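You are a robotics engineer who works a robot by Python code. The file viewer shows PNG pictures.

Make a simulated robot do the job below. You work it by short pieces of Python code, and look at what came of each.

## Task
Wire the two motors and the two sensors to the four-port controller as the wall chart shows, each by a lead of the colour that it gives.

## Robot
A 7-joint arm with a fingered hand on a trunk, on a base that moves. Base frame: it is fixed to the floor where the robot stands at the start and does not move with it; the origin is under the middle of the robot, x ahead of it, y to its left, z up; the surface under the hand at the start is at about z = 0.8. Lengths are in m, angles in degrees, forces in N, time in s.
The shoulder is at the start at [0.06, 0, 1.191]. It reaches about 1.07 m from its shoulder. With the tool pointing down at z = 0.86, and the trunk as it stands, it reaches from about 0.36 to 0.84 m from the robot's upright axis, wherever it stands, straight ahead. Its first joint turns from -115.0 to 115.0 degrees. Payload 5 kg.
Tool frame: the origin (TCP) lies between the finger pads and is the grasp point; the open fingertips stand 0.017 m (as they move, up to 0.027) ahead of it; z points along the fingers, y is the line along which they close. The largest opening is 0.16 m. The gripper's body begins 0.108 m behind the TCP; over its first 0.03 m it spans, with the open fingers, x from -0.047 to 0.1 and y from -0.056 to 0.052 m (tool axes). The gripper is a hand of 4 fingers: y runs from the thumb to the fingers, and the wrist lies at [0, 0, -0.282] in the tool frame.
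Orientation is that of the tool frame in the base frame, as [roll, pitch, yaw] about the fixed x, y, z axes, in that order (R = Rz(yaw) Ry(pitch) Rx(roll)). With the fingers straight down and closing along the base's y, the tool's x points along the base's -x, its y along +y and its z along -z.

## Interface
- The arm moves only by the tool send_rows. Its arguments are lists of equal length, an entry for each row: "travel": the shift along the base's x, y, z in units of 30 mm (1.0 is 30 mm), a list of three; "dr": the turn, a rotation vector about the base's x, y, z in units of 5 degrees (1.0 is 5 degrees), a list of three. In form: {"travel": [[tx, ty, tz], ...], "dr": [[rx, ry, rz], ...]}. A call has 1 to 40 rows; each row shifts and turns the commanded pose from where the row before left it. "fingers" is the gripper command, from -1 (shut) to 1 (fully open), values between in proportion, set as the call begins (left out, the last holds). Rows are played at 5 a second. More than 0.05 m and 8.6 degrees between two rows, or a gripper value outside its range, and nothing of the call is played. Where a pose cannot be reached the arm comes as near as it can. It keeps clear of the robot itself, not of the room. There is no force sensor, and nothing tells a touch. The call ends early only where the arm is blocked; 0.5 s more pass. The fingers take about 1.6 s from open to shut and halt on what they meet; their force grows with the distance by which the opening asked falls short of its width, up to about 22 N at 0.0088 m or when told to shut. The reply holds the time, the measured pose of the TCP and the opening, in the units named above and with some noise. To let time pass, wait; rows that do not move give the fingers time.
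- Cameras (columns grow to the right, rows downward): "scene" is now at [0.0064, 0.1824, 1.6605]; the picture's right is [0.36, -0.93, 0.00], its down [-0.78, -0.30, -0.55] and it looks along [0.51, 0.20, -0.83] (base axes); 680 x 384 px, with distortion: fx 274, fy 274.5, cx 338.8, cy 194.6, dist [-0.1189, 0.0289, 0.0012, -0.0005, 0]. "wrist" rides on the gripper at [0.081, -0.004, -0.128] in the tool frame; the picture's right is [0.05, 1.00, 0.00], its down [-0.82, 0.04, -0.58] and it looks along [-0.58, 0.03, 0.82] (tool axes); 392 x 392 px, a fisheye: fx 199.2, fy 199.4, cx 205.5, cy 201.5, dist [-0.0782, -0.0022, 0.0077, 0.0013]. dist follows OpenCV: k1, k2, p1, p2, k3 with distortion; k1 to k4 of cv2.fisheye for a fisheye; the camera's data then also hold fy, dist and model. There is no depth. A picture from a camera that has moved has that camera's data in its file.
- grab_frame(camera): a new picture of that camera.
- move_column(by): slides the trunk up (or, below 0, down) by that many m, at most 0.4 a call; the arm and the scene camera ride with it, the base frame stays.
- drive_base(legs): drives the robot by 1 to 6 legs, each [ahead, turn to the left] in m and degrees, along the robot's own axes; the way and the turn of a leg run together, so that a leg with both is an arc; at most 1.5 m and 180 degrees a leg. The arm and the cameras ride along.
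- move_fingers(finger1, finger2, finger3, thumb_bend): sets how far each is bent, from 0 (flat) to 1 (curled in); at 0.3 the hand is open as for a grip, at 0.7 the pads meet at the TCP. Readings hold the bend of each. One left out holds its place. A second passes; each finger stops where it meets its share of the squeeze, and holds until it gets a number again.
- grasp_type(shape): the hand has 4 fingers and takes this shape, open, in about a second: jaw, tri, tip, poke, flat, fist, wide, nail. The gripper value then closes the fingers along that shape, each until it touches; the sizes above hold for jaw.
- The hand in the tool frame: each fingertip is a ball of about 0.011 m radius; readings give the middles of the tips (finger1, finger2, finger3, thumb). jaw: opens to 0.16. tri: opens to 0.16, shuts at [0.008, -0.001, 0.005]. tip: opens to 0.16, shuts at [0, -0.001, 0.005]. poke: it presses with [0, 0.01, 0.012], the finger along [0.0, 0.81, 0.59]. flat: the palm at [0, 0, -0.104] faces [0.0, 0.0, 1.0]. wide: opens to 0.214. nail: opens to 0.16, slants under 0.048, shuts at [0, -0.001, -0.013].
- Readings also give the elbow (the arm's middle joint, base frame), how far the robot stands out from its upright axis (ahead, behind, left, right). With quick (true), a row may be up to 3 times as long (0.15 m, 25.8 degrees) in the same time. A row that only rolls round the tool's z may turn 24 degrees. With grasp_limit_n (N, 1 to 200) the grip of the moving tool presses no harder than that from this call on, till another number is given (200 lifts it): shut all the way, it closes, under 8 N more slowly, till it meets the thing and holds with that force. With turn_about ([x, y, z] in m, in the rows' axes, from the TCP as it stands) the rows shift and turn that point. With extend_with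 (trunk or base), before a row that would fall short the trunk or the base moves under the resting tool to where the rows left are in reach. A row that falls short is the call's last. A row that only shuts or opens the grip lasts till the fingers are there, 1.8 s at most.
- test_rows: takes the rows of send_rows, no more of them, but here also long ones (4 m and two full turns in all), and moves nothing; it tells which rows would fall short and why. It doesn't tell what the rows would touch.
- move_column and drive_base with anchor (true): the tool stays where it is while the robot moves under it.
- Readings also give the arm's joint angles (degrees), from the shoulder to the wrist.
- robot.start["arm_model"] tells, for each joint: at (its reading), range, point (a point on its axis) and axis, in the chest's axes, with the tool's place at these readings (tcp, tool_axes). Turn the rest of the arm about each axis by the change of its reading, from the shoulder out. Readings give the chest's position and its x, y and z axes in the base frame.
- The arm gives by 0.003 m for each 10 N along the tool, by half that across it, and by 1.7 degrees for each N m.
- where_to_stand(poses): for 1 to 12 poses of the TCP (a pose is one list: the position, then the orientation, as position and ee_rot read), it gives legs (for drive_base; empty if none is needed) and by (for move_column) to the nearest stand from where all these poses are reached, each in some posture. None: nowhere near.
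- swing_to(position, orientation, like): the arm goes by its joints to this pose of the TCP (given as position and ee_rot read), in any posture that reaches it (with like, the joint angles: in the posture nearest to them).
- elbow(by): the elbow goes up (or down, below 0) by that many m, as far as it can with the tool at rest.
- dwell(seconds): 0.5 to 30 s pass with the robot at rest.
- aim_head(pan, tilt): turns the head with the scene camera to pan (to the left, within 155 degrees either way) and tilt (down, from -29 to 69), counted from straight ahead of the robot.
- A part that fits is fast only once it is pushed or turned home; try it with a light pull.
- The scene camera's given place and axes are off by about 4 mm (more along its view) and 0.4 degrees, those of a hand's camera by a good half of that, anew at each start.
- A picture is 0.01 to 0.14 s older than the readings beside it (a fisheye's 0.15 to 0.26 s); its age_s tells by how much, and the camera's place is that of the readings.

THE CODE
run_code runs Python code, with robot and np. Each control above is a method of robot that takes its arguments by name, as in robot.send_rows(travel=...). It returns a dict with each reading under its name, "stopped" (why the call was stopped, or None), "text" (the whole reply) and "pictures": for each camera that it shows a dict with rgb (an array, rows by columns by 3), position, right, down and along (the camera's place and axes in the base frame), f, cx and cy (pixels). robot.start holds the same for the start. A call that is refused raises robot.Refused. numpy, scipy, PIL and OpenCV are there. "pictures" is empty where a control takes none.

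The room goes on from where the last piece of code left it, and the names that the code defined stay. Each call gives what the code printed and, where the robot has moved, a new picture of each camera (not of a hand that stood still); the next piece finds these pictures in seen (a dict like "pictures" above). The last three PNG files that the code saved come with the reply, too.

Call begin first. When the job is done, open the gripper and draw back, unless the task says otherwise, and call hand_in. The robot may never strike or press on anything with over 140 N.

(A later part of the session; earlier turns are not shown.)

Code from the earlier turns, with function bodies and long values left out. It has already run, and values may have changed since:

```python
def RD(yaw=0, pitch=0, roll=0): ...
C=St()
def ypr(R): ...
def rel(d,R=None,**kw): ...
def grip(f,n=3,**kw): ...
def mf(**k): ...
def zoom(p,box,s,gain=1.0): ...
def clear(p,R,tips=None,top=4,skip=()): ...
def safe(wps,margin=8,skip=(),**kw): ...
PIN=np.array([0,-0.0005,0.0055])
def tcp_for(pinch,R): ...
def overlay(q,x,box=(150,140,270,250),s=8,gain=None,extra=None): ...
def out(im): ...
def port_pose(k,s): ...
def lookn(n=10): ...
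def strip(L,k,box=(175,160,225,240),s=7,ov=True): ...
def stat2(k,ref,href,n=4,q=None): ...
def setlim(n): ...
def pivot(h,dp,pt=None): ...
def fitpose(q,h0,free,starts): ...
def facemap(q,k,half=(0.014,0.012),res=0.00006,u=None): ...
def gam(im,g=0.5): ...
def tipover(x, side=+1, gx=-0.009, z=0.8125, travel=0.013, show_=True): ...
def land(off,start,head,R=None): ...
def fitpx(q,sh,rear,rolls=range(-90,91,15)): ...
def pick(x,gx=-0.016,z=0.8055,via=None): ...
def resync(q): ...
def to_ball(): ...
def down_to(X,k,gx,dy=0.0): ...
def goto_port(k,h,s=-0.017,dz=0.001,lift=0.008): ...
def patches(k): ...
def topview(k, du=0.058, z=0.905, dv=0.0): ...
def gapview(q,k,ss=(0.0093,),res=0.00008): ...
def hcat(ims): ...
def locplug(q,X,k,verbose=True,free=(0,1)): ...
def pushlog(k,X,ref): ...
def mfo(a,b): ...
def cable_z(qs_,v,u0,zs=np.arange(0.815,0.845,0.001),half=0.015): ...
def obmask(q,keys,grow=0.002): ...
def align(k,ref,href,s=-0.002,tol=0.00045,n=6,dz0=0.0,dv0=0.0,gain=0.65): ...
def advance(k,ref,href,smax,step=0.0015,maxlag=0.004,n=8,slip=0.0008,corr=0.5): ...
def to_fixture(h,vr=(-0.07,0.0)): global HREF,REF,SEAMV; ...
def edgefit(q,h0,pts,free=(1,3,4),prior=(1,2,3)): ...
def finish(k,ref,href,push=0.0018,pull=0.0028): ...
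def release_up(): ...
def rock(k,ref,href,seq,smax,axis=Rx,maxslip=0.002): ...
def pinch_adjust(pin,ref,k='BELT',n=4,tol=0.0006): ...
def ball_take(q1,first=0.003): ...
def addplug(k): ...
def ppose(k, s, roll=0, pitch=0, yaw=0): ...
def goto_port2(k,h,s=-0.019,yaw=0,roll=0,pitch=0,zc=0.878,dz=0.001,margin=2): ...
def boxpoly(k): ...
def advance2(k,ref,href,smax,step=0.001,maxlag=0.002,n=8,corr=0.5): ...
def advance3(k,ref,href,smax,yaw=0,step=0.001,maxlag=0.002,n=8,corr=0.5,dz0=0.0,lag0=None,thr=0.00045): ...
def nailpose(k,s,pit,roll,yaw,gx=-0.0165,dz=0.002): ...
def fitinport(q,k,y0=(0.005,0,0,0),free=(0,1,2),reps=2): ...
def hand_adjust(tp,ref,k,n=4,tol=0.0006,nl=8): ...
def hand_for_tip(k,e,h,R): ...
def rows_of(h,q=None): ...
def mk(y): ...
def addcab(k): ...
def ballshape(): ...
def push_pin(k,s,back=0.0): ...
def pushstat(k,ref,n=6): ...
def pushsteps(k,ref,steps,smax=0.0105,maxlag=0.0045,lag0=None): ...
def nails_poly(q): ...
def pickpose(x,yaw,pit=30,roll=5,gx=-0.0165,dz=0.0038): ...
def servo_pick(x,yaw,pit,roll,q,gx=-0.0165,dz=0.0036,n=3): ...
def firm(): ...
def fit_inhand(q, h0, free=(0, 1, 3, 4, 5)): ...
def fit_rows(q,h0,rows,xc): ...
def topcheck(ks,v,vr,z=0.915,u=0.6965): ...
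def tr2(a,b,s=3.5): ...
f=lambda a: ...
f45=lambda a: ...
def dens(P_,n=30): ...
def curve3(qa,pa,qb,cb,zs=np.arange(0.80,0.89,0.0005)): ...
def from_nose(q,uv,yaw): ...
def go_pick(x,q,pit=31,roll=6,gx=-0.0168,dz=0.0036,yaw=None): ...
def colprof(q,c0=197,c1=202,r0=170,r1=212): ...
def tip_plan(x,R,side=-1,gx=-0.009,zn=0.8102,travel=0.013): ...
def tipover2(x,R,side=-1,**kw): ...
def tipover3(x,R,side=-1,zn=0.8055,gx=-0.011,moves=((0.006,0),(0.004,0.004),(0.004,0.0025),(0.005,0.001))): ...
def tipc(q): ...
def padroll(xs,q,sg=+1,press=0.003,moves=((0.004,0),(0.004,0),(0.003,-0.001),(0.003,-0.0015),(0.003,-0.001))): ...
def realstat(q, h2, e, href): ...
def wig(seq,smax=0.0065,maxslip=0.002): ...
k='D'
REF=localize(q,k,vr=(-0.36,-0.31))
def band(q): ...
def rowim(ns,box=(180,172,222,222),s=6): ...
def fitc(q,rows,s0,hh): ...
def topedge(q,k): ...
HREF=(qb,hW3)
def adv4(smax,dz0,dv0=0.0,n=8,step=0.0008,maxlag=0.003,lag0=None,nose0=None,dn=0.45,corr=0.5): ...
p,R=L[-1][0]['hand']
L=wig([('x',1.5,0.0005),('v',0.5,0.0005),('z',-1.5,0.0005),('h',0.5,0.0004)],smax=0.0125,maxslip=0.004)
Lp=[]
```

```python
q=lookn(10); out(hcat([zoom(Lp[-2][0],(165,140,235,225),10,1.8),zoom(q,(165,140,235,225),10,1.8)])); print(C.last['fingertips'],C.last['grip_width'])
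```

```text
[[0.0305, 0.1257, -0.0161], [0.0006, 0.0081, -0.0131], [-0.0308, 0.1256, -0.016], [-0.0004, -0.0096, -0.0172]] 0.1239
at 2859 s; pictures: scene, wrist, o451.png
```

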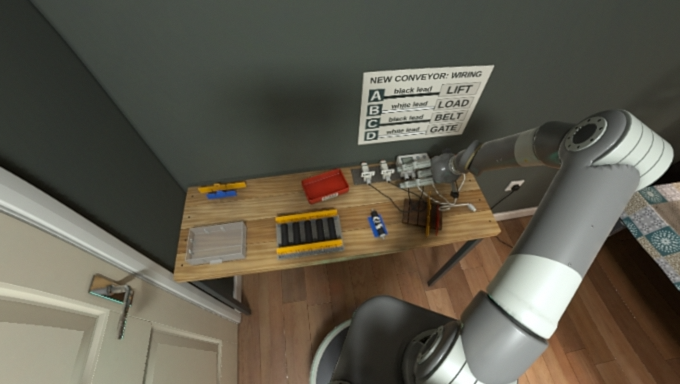

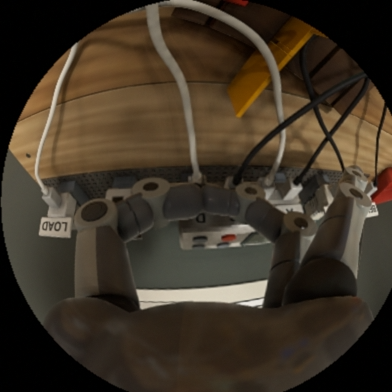

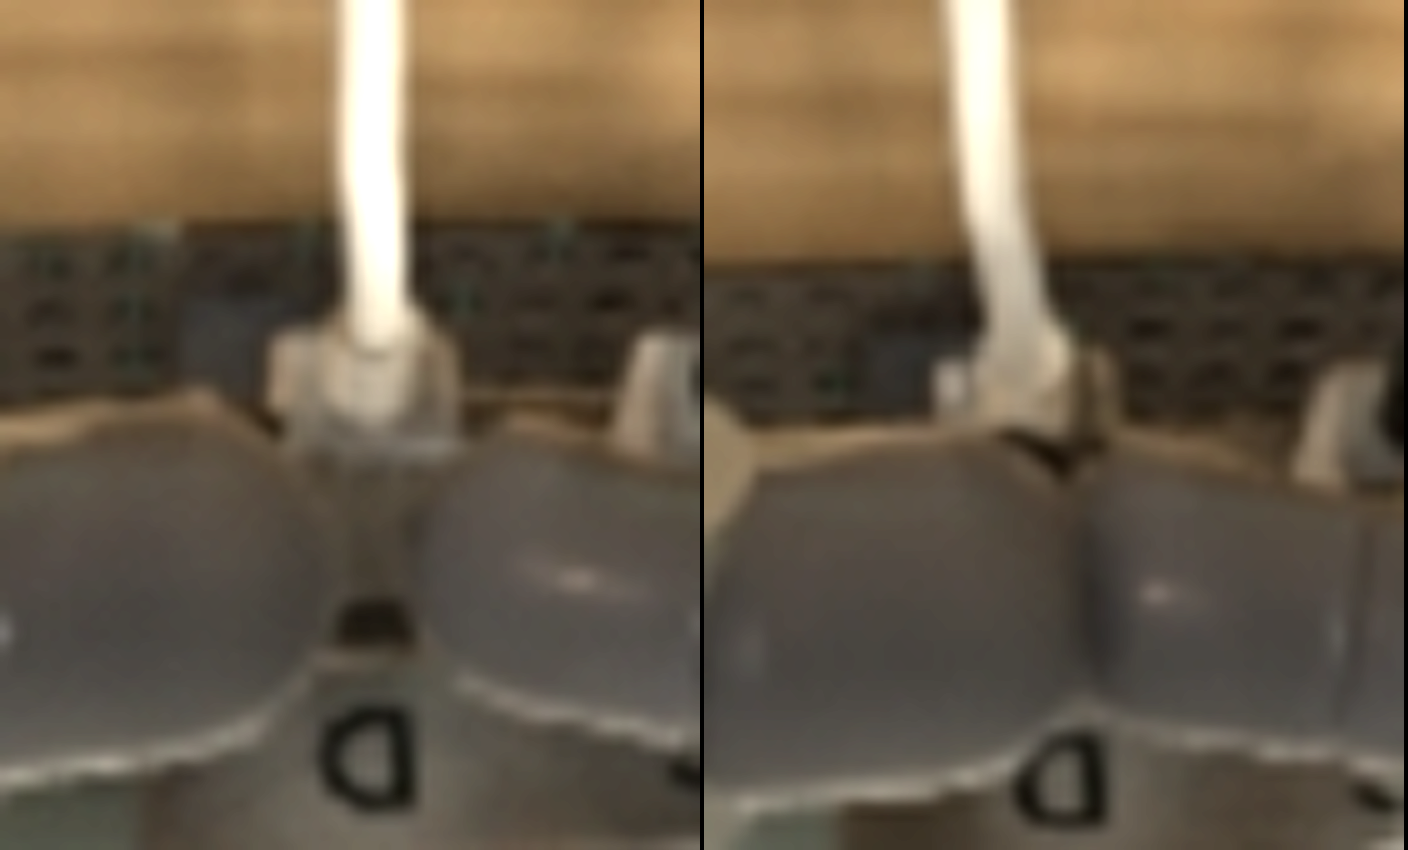

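```python
rel([-0.001,0,0.004],step=0.002,verbose=False)
grip(-0.85,5,grasp_limit_n=5)
rel([-0.008,0,0.012],step=0.003,verbose=False); rel([-0.01,0,0.025],step=0.006,verbose=False)
grip(-0.79,4)
addplug('D'); addcab('D')
qt=topcheck(['C','D'],-0.268,(-0.36,-0.31))
```

```text
f -0.85 w 0.0112 bend [0.02, 0.72, 0.02, 0.58] tips [[0.0298, 0.1228, -0.0126], [-0.0006, 0.0164, -0.0107], [-0.029, 0.1249, -0.0153], [-0.0005, -0.0176, -0.0142]] 
f -0.79 w 0.0157 bend [0.02, 0.71, 0.02, 0.57] tips [[0.0298, 0.1228, -0.0126], [0.0, 0.0186, -0.0112], [-0.029, 0.1249, -0.0153], [0.0001, -0.0205, -0.014]] 
clear [(20.5, 'wrist', 'wall'), (25.5, 'body', 'wall')]
t 2867.3 uvz [ 0.6975 -0.2659  0.9138] ypr [ 0.5 -0.   0.5] cmd [ 0.6965 -0.268   0.915 ] w 0.0157 J [-12.2, 54.9, -4.2, 68.9, -13.4, 66.2, -131.3] stop None
C 8.3 [ 0.6773 -0.2503  0.8361  0.8188  0.      0.    ] 8.718624394334164
D 6.3 [ 0.675  -0.2796  0.8361  4.1303  0.      0.    ] 8.431742389757726
(0.5891730594849351, 0.00010334299956344574)
at 2868 s; pictures: scene, wrist, o452.png, o453.png
```

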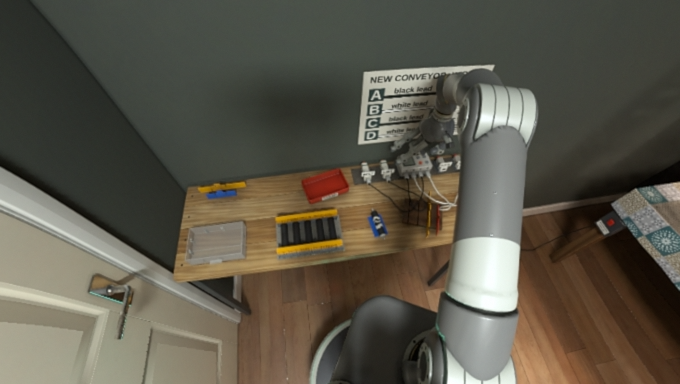

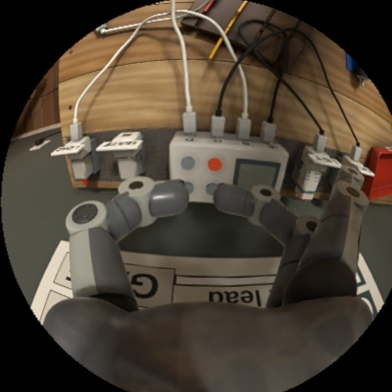

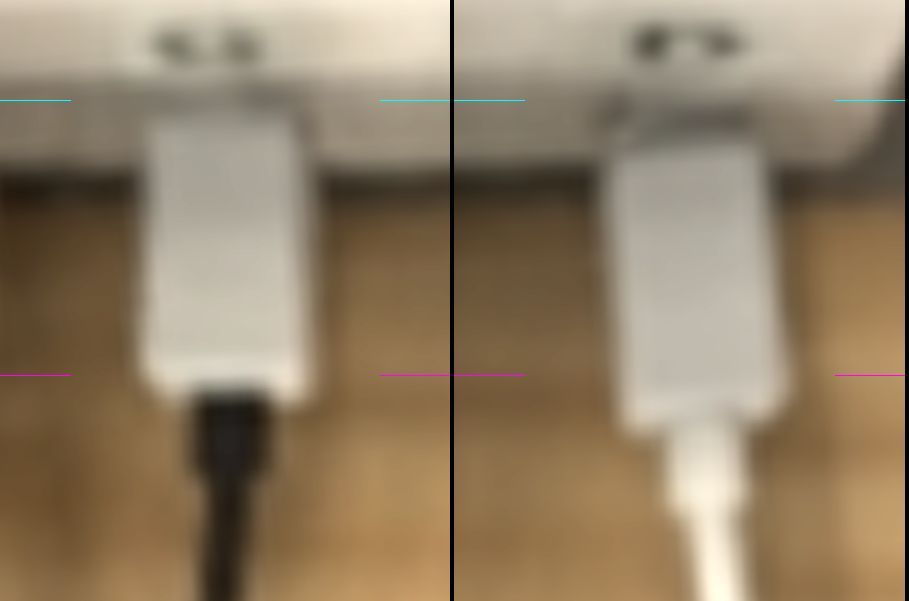

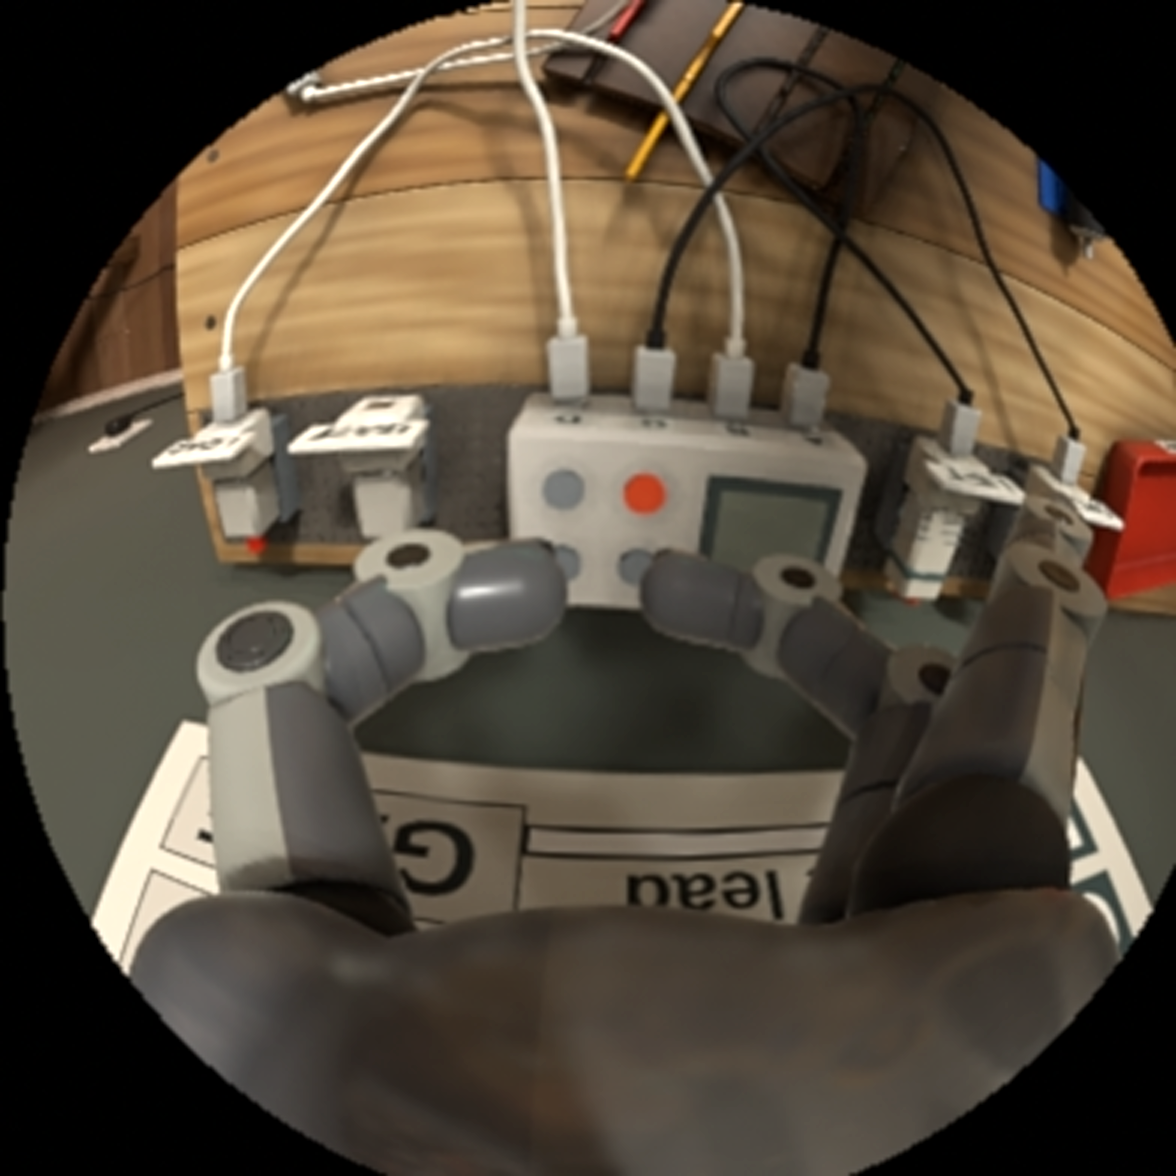

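```python
RP=RD(0,22,10)
safe([([0.66,-0.275,0.94],RD(0,5,2),0.012),([0.61,-0.28,0.95],RP,0.015)],margin=8)
ballshape(); setlim(200); mfo(0.68,0.68)
print(PIN)
for back in (0.003,0,-0.003):
    for R_ in (RP,RD(0,22,5),RD(3,22,10)):
        print(back,clear(tcp_for(push_pin('D',0.0073,back),R_),R_,top=5,skip=('cabD','plugD')))
```

```text
clear [(33.6, 'wrist', 'wall'), (37.3, 'body', 'wall')]
t 2869.8 uvz [ 0.6117 -0.2772  0.9493] ypr [ 0.5 22.3 10.3] cmd [ 0.61 -0.28  0.95] w 0.0157 J [16.2, 36.8, 16.6, 104.4, 14.3, 33.1, -149.8] stop None
f -0.72 w 0.0222 bend [0.07, 0.65, 0.02, 0.64] tips [[0.0299, 0.1164, -0.0095], [0.0002, 0.0215, 0.0062], [-0.0301, 0.1232, -0.0155], [0.0, -0.0242, 0.004]] 
{'finger3': 1.0, 'finger2': 0.64, 'thumb_bend': 0.64, 'finger1': 0.0} w 0.1357 bend [0.04, 0.64, 0.27, 0.64] tips [[0.03, 0.1213, -0.0124], [0.0005, 0.0223, 0.0061], [-0.0293, 0.095, 0.0052], [-0.0001, -0.024, 0.0041]] 
curled after 3 [0.0, 0.64, 1.0, 0.64] [[0.0304, 0.1258, -0.0177], [0.0005, 0.0223, 0.0061], [-0.0287, -0.0248, -0.0526], [-0.0001, -0.024, 0.0041]]
lim 200 [0.0, 0.64, 1.0, 0.64] [[0.0304, 0.1258, -0.0177], [0.0005, 0.0223, 0.0061], [-0.0287, -0.0248, -0.0526], [-0.0001, -0.024, 0.0041]]
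{'finger2': 0.68, 'thumb_bend': 0.68} w 0.133 bend [0.0, 0.68, 1.0, 0.68] tips [[0.0304, 0.1258, -0.0177], [-0.0002, 0.0152, 0.0062], [-0.0287, -0.0248, -0.0526], [0.0, -0.0166, 0.0038]] 
[ 0.     -0.0005  0.0055]
0.003 [(-0.8, 'f2', 'cabC'), (0.5, 'f2tip', 'cabC'), (4.8, 'f2tip', 'plugC'), (6.0, 'f2', 'plugC'), (15.2, 'f2', 'cb0')]
0.003 [(-2.7, 'f2', 'cabC'), (0.3, 'f2tip', 'cabC'), (4.7, 'f2tip', 'plugC'), (5.6, 'f2', 'plugC'), (12.0, 'f2', 'cb0')]
0.003 [(-0.7, 'f2', 'cabC'), (0.5, 'f2tip', 'cabC'), (5.5, 'f2tip', 'plugC'), (7.1, 'f2', 'plugC'), (15.0, 'f2', 'cb0')]
0 [(-0.8, 'f2', 'cabC'), (0.5, 'f2tip', 'cabC'), (2.1, 'f2tip', 'plugC'), (3.2, 'f2', 'plugC'), (14.7, 'f3', 'ctrl')]
0 [(-2.7, 'f2', 'cabC'), (0.3, 'f2tip', 'cabC'), (2.1, 'f2tip', 'plugC'), (2.6, 'f2', 'plugC'), (12.9, 'f2', 'cb0')]
0 [(-0.7, 'f2', 'cabC'), (0.5, 'f2tip', 'cabC'), (2.8, 'f2tip', 'plugC'), (4.2, 'f2', 'plugC'), (14.2, 'f3', 'ctrl')]
-0.003 [(-0.8, 'f2', 'cabC'), (-0.3, 'f2tip', 'plugC'), (0.5, 'f2', 'plugC'), (0.5, 'f2tip', 'cabC'), (12.4, 'f3', 'ctrl')]
-0.003 [(-2.7, 'f2', 'cabC'), (-0.4, 'f2tip', 'plugC'), (-0.3, 'f2', 'plugC'), (0.3, 'f2tip', 'cabC'), (13.0, 'f3', 'ctrl')]
-0.003 [(-0.7, 'f2', 'cabC'), (0.3, 'f2tip', 'plugC'), (0.5, 'f2tip', 'cabC'), (1.5, 'f2', 'plugC'), (12.0, 'f3', 'ctrl')]
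at 2886 s; pictures: scene, wrist
```

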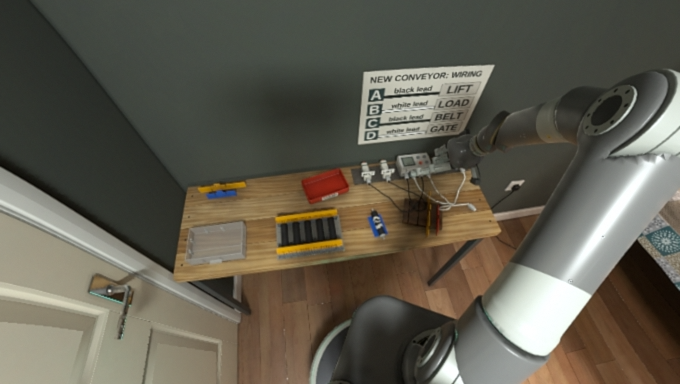

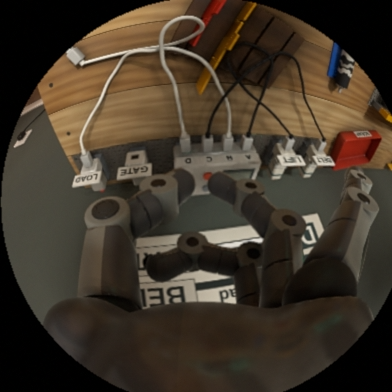

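```python
RP=RD(3,22,12)
p0=tcp_for(push_pin('D',0.0073,0.003),RP)+[-0.001,-0.0025,-0.001]
safe([(p0+[-0.004,0,0.05],RP,0.015),(p0+[0,0,0.016],RP,0.008)],margin=3,skip=('cabD','plugD'))
qq,e=pushstat(k,REF)
im=overlay(qq,port_pose('D',0.0073),box=(140,130,270,250),s=7); out(im)
```

```text
clear [(9.9, 'f2tip', 'cabC'), (10.7, 'f2tip', 'plugC')]
t 2888.9 uvz [ 0.6414 -0.28    0.8571] ypr [ 3.6 22.1 12.3] cmd [ 0.6395 -0.2821  0.8577] w 0.1329 J [15.5, 51.0, 17.4, 95.4, 14.3, 30.4, -153.5] stop None
pinch-s 4.7 dv -1.0 dz 17.5 lag [1.4 1.5 2.5] tips [-0.2 15.2  6.2] [  0.  -16.6   3.8] ypr [ 3.4 22.1 12.3]
at 2889 s; pictures: scene, wrist, o454.png
```

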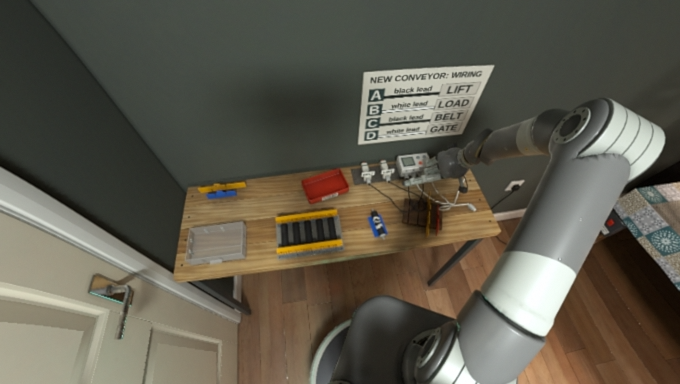

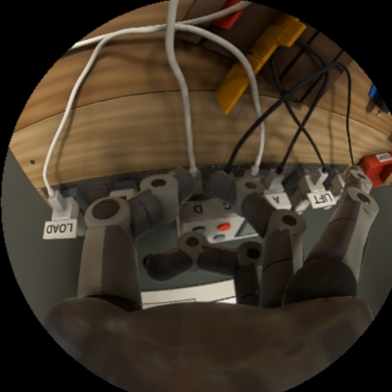

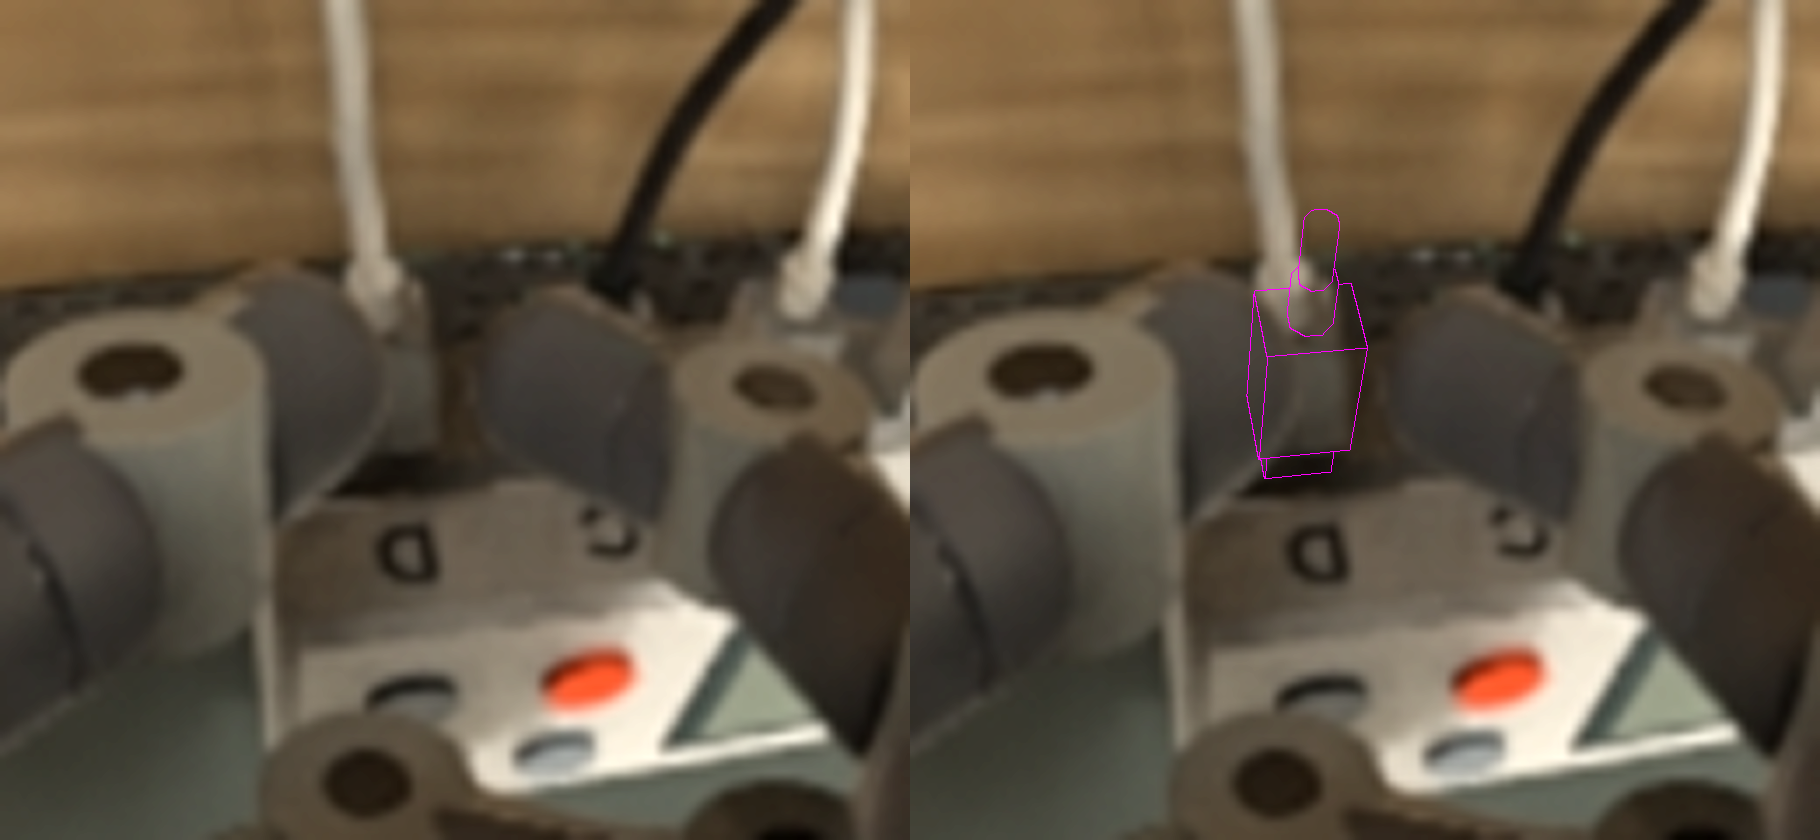

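```python
rel([-0.0015,-0.0015,0],step=0.002,verbose=False)
rel([0,0,-0.009],step=0.003,verbose=False); qq,e=pushstat(k,REF); a1=zoom(qq,(150,140,260,240),7,1.6)
rel([0,0,-e[2]+0.0003],step=0.003,verbose=False); qq,e=pushstat(k,REF); a2=zoom(qq,(150,140,260,240),7,1.6)
out(hcat([a1,a2]))
```

```text
pinch-s 2.7 dv -2.0 dz 7.0 lag [0.9 1.9 1. ] tips [-0.2 15.2  6.2] [  0.  -16.6   3.8] ypr [ 3.5 22.1 12.4]
pinch-s 2.2 dv -2.4 dz -1.1 lag [ 0.4  1.5 -0.4] tips [-0.2 15.2  6.2] [  0.  -16.6   3.8] ypr [ 3.4 22.1 12.3]
at 2893 s; pictures: scene, wrist, o455.png
```

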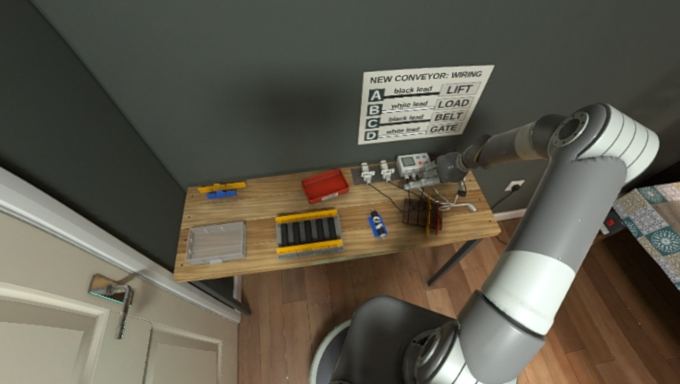

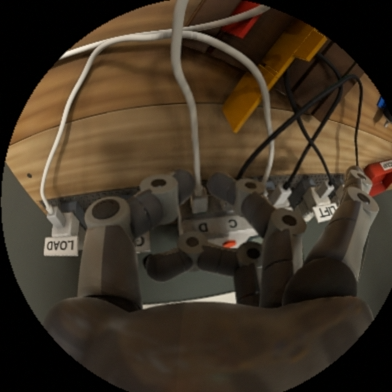

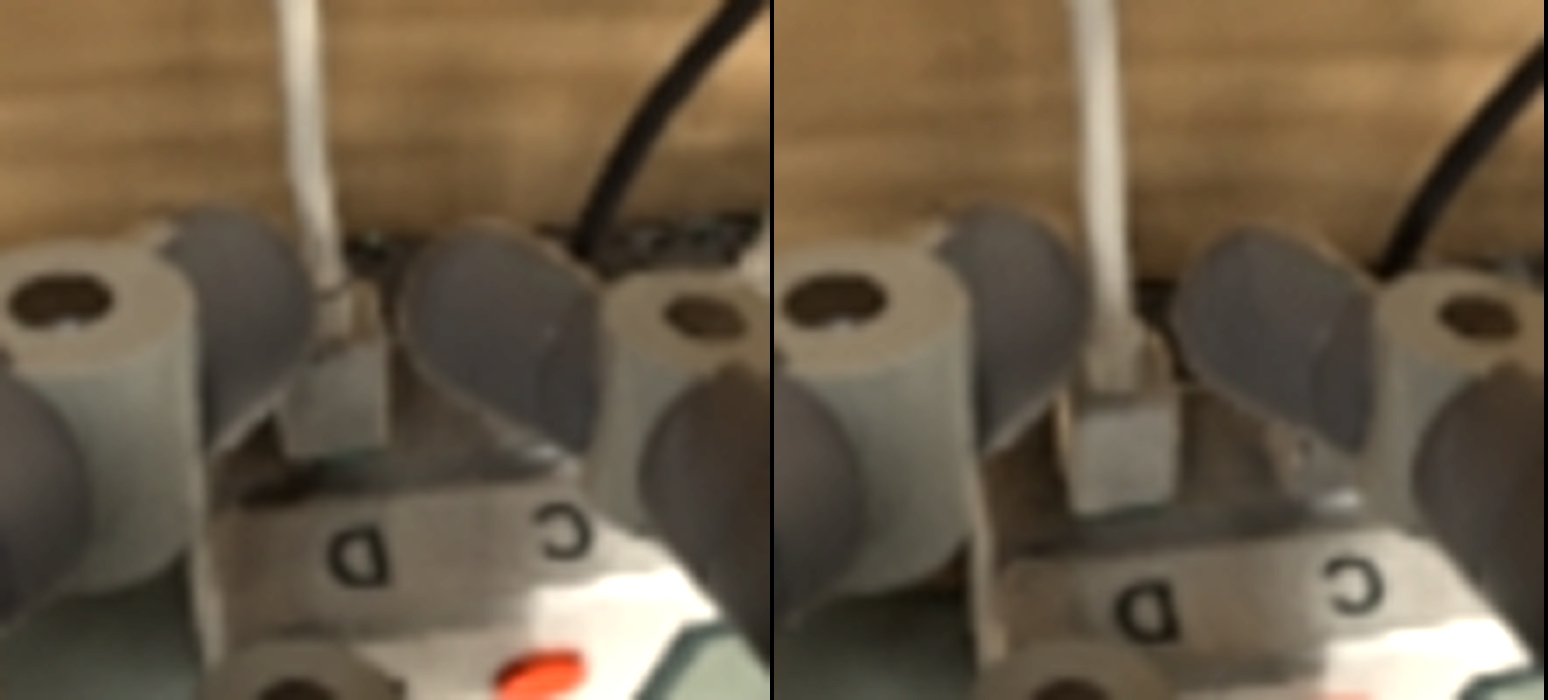

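```python
mf(finger2=0.70,thumb_bend=0.685)
rel([0,0.0005,0.0005],step=0.002,verbose=False)
Lq,lag0=pushsteps(k,REF,[0.002,0.002,0.001,0.001,0.001,0.001],maxlag=0.004)
out(hcat([zoom(x,(170,150,235,235),5,1.8) for x in Lq[-6:]]))
```

```text
{'finger2': 0.7, 'thumb_bend': 0.685} w 0.133 bend [0.0, 0.7, 1.0, 0.68] tips [[0.0304, 0.1258, -0.0177], [0.0001, 0.0105, 0.0073], [-0.0287, -0.0248, -0.0526], [0.0, -0.0166, 0.0038]] 
pinch-s 2.1 dv -2.4 dz -0.1 lag [0.3 1.1 0.1] tips [ 0.1 10.5  7.3] [  0.  -16.6   3.8] ypr [ 3.4 22.1 12.3]
pinch-s 4.2 dv -2.7 dz -0.2 lag [ 0.4  0.8 -0.1] tips [ 0.1 10.5  7.3] [  0.  -16.6   3.8] ypr [ 3.5 22.1 12.3]
pinch-s 5.9 dv -2.9 dz 0.9 lag [0.1 0.5 1.1] tips [ 1.1 10.4  6.2] [  0.  -16.6   3.8] ypr [ 3.5 22.1 12.3]
pinch-s 6.8 dv -2.8 dz 0.6 lag [0.  0.6 0.8] tips [-0.4 10.7  4.9] [  0.  -16.6   3.8] ypr [ 3.5 22.1 12.3]
pinch-s 7.9 dv -2.5 dz -0.1 lag [0.1 1.  0.1] tips [-0.3 14.1  6.4] [ -0.6 -16.    4.1] ypr [ 3.4 22.1 12.2]
pinch-s 8.7 dv -2.3 dz 0.0 lag [-0.1  1.2  0.2] tips [ 0.4 11.9  6.5] [  0.1 -16.1   4.3] ypr [ 3.5 22.  12.4]
pinch-s 8.5 dv -1.4 dz 0.5 lag [-1.2  2.   0.6] tips [-1.  10.3  7.3] [  0.5 -17.    4.8] ypr [ 3.5 22.  12.4]
at 2902 s; pictures: scene, wrist, o456.png
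```

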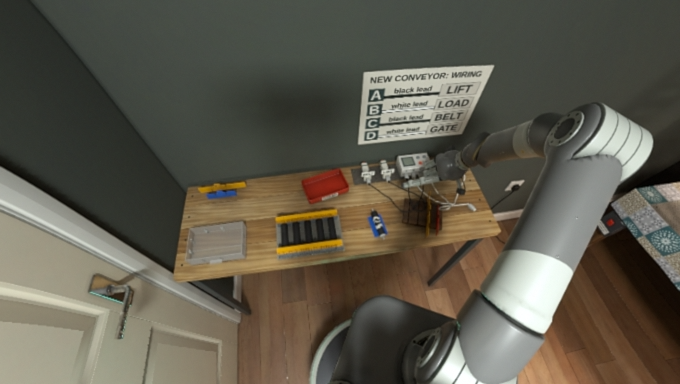

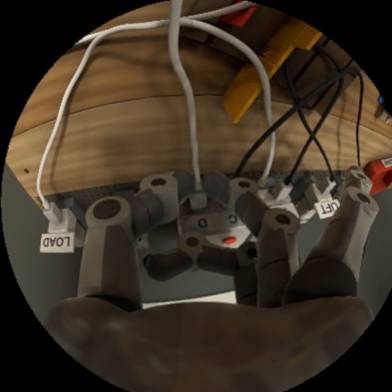

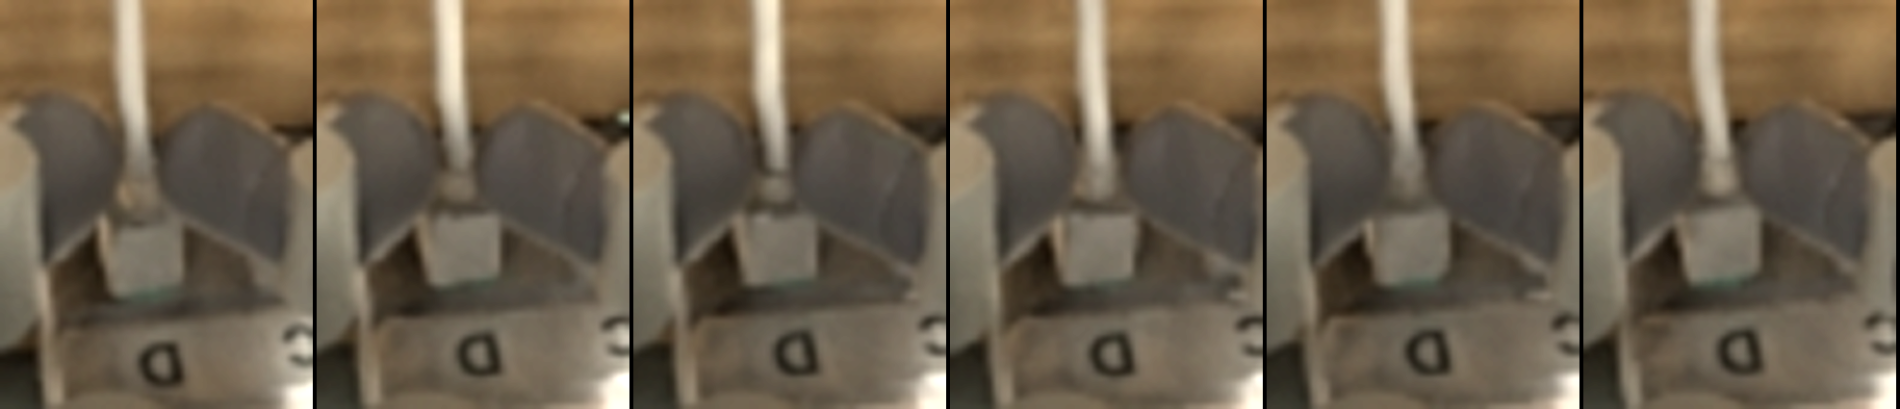

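```python
mf(finger2=0.715)
Lq,_=pushsteps(k,REF,[0.001]*6,smax=0.0135,maxlag=0.0055,lag0=0.0004)
out(hcat([zoom(x,(170,150,235,235),4,1.8) for x in Lq[-7:]]))
```

```text
{'finger2': 0.715} w 0.134 bend [0.0, 0.71, 1.0, 0.67] tips [[0.0304, 0.1258, -0.0177], [0.0003, 0.0091, 0.0051], [-0.0287, -0.0248, -0.0526], [-0.0002, -0.0182, 0.004]] 
pinch-s 9.4 dv -1.2 dz 0.2 lag [-0.4  2.3  0.3] tips [0.3 9.1 5.1] [ -0.2 -18.2   4. ] ypr [ 3.5 22.  12.4]
pinch-s 9.4 dv -1.2 dz 0.1 lag [-1.4  2.2  0.3] tips [0.3 9.1 5.1] [ -0.2 -18.2   4. ] ypr [ 3.5 22.  12.4]
pinch-s 9.3 dv -2.1 dz 0.1 lag [-2.5  1.3  0.3] tips [ 0.2 10.2  5.8] [  0.1 -17.6   4. ] ypr [ 3.4 21.9 12.4]
pinch-s 10.0 dv -1.8 dz -0.2 lag [-2.8  1.7 -0. ] tips [ 0.2 10.2  5.8] [  0.1 -17.6   4. ] ypr [ 3.3 21.9 12.3]
pinch-s 10.7 dv -1.7 dz 0.2 lag [-3.1  1.7  0.4] tips [ 0.2 10.2  5.8] [  0.1 -17.6   4. ] ypr [ 3.3 21.9 12.4]
pinch-s 11.1 dv -1.7 dz -0.1 lag [-3.7  1.8  0.1] tips [ 0.2 10.2  5.8] [ -0.5 -15.6   5.2] ypr [ 3.3 21.9 12.4]
pinch-s 11.1 dv -1.6 dz 0.0 lag [-4.7  1.8  0.2] tips [ 0.2 10.2  5.8] [ -0.5 -15.6   5.2] ypr [ 3.3 21.9 12.4]
at 2909 s; pictures: scene, wrist, o457.png
```

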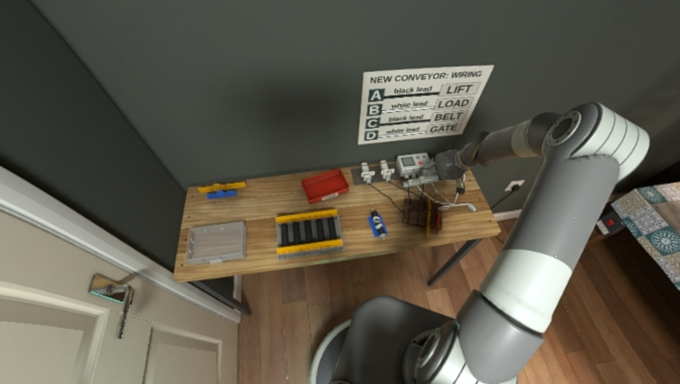

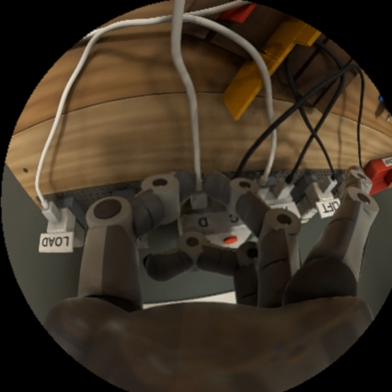

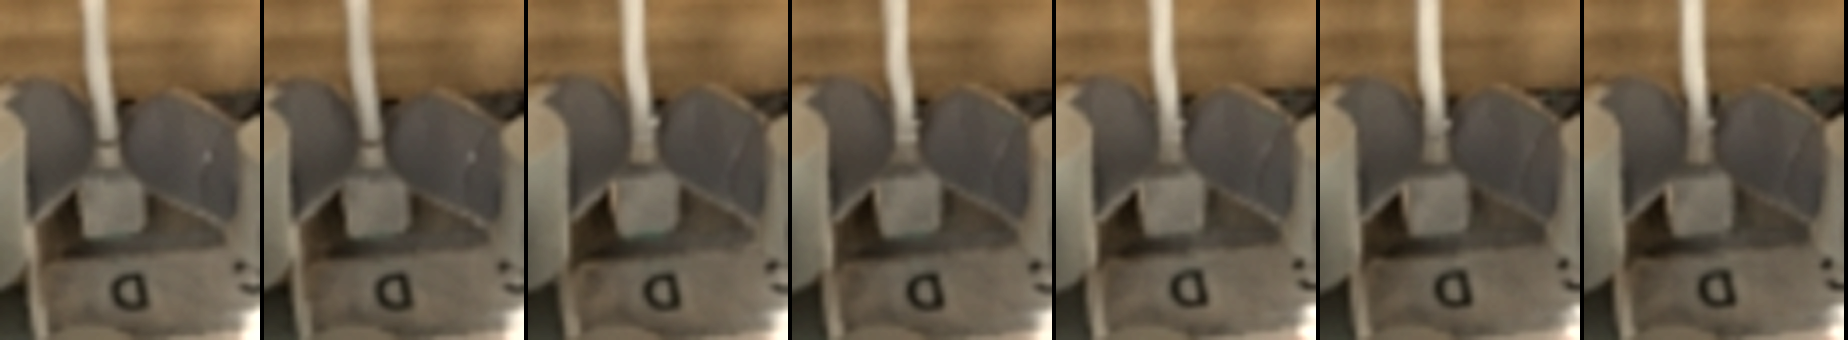

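```python
Lq,_=pushsteps(k,REF,[0.001]*2,smax=0.0135,maxlag=0.0075,lag0=0.0004)
out(hcat([zoom(x,(170,150,235,235),5,1.8) for x in Lq[-7:]]))
rel([-0.0055,0,0],step=0.002,verbose=False); pushstat(k,REF)
```

```text
pinch-s 11.1 dv -1.6 dz 0.0 lag [-4.7  1.9  0.2] tips [ 0.2 10.2  5.8] [ -0.5 -15.6   5.2] ypr [ 3.4 21.9 12.4]
pinch-s 12.4 dv -1.1 dz -0.7 lag [-4.4  2.4 -0.5] tips [-0.3 10.5  4.9] [  0.  -17.3   4.6] ypr [ 3.5 21.8 12.5]
pinch-s 12.6 dv -0.9 dz -0.5 lag [-5.2  2.6 -0.3] tips [-0.3 10.5  4.9] [  0.  -17.3   4.6] ypr [ 3.4 21.7 12.5]
pinch-s 11.9 dv -0.7 dz 0.1 lag [-0.4  2.8  0.3] tips [-0.3 10.5  4.9] [  0.2 -18.4   3.6] ypr [ 3.5 21.9 12.4]
at 2912 s; pictures: scene, wrist, o458.png
```

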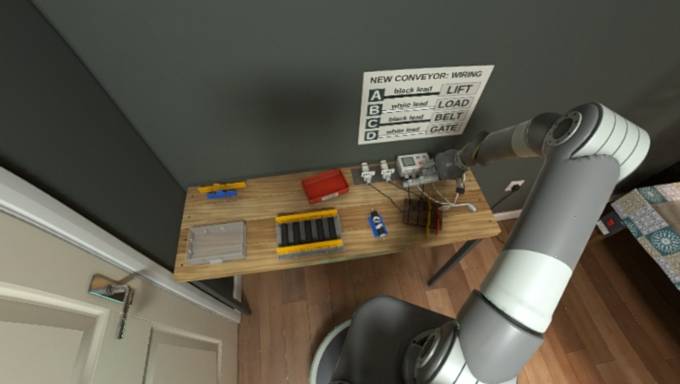

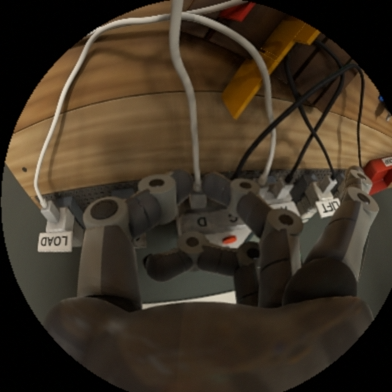

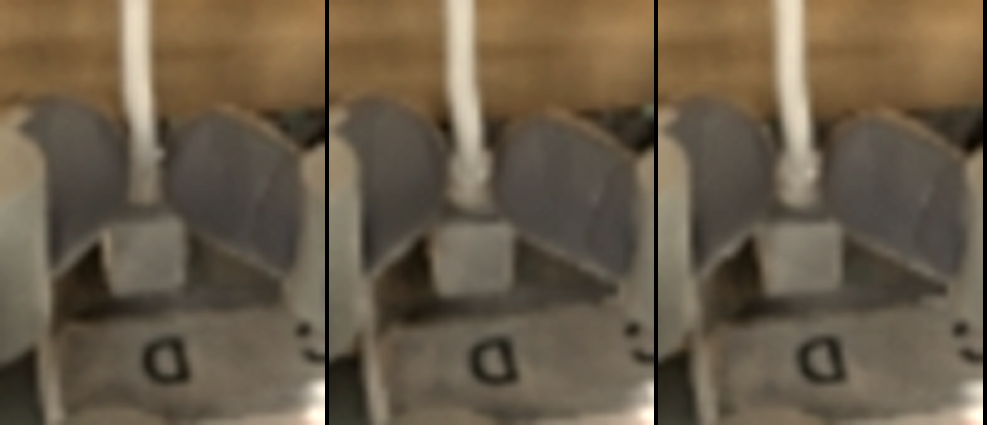

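```python
Lq,_=pushsteps(k,REF,[0.004,0.0015,0.001],smax=0.0142,maxlag=0.0075,lag0=0.0004)
out(hcat([zoom(x,(170,150,235,235),5,1.8) for x in Lq[-7:]]))
rel([-0.006,0,0],step=0.002,verbose=False); pushstat(k,REF)
```

```text
pinch-s 11.8 dv -0.7 dz 0.1 lag [-0.5  2.8  0.3] tips [-0.3 10.5  4.9] [  0.2 -18.4   3.6] ypr [ 3.5 21.9 12.4]
pinch-s 12.3 dv -0.7 dz -0.3 lag [-4.   2.7 -0.1] tips [-0.3 10.5  4.9] [  0.2 -18.4   3.6] ypr [ 3.5 21.8 12.4]
pinch-s 12.5 dv -0.8 dz -0.6 lag [-5.2  2.6 -0.5] tips [-0.3 10.5  4.9] [  0.2 -18.4   3.6] ypr [ 3.5 21.8 12.5]
pinch-s 12.8 dv -1.0 dz -0.3 lag [-6.   2.5 -0.1] tips [ 0.4 12.6  6.9] [ -0.3 -16.8   5.2] ypr [ 3.4 21.7 12.5]
pinch-s 12.0 dv -0.3 dz 0.1 lag [-0.7  3.1  0.3] tips [-0.4 10.2  5.3] [  0.1 -18.1   3.4] ypr [ 3.5 22.  12.5]
at 2917 s; pictures: scene, wrist, o459.png
```

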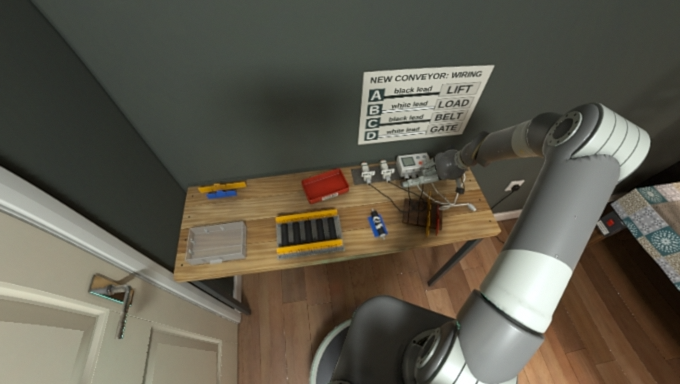

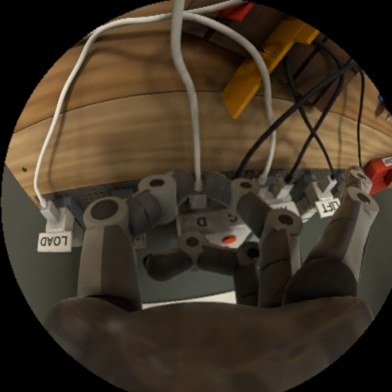

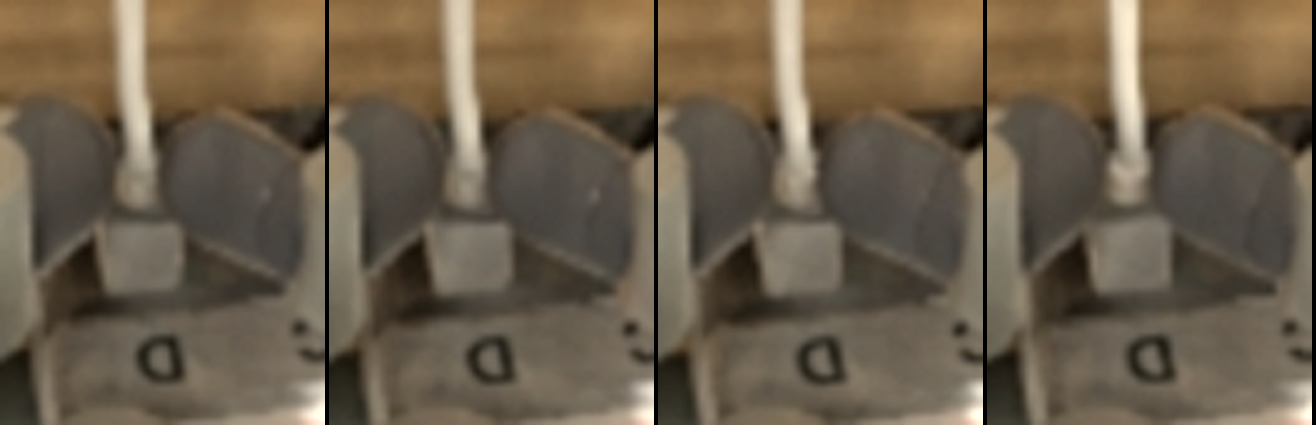

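```python
mf(finger2=0.69,thumb_bend=0.66)
rel([-0.003,0,0.001],step=0.002,verbose=False); mf(finger2=0.675,thumb_bend=0.655)
rel([-0.003,0,0.014],step=0.003,verbose=False); rel([-0.004,0,0.04],step=0.008,verbose=False)
print(clear(np.array([0.6965,-0.268,0.915]),RD(0,0,0)))
```

```text
{'finger2': 0.69, 'thumb_bend': 0.66} w 0.1366 bend [0.0, 0.7, 1.0, 0.66] tips [[0.0304, 0.1258, -0.0177], [0.0002, 0.0114, 0.0063], [-0.0287, -0.0248, -0.0526], [-0.0006, -0.0209, 0.0046]] 
{'finger2': 0.675, 'thumb_bend': 0.655} w 0.1382 bend [0.0, 0.67, 1.0, 0.65] tips [[0.0304, 0.1258, -0.0177], [-0.0001, 0.0159, 0.0068], [-0.0287, -0.0248, -0.0526], [-0.0008, -0.0227, 0.0041]] 
[(20.5, 'wrist', 'wall'), (23.8, 'f2tip', 'ctrl'), (24.9, 'thtip', 'ctrl'), (25.5, 'body', 'wall')]
at 2924 s; pictures: scene, wrist
```

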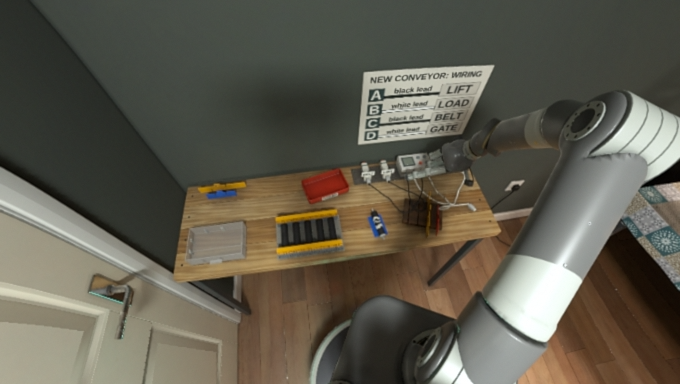

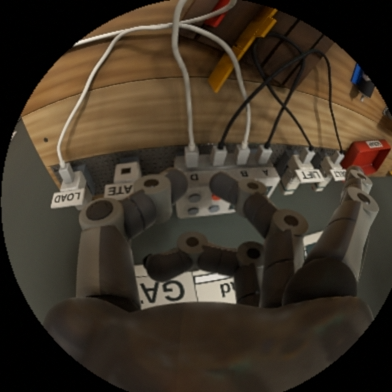

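```python
qt=topcheck(['B','C','D'],-0.262,(-0.36,-0.31),z=0.92)
```

```text
clear [(20.5, 'wrist', 'wall'), (20.7, 'thtip', 'ctrl')]
t 2925.7 uvz [ 0.697  -0.2597  0.918 ] ypr [ 0.6 -0.3  0.4] cmd [ 0.6965 -0.262   0.92  ] w 0.1382 J [-12.3, 54.4, -3.6, 69.4, -14.2, 66.4, -130.6] stop None
B 8.3 [ 0.6775 -0.2216  0.8361  2.2352  0.      0.    ] 7.5112700819858365
C 8.3 [ 0.6773 -0.25    0.8361 -1.5686  0.      0.    ] 8.48223670462905
D 8.8 [ 0.6775 -0.2795  0.8361  0.8168  0.      0.    ] 8.314038615239273
(0.5883865508527415, 4.5801811760332914e-05)
at 2926 s; pictures: scene, wrist, o460.png, o461.png
```

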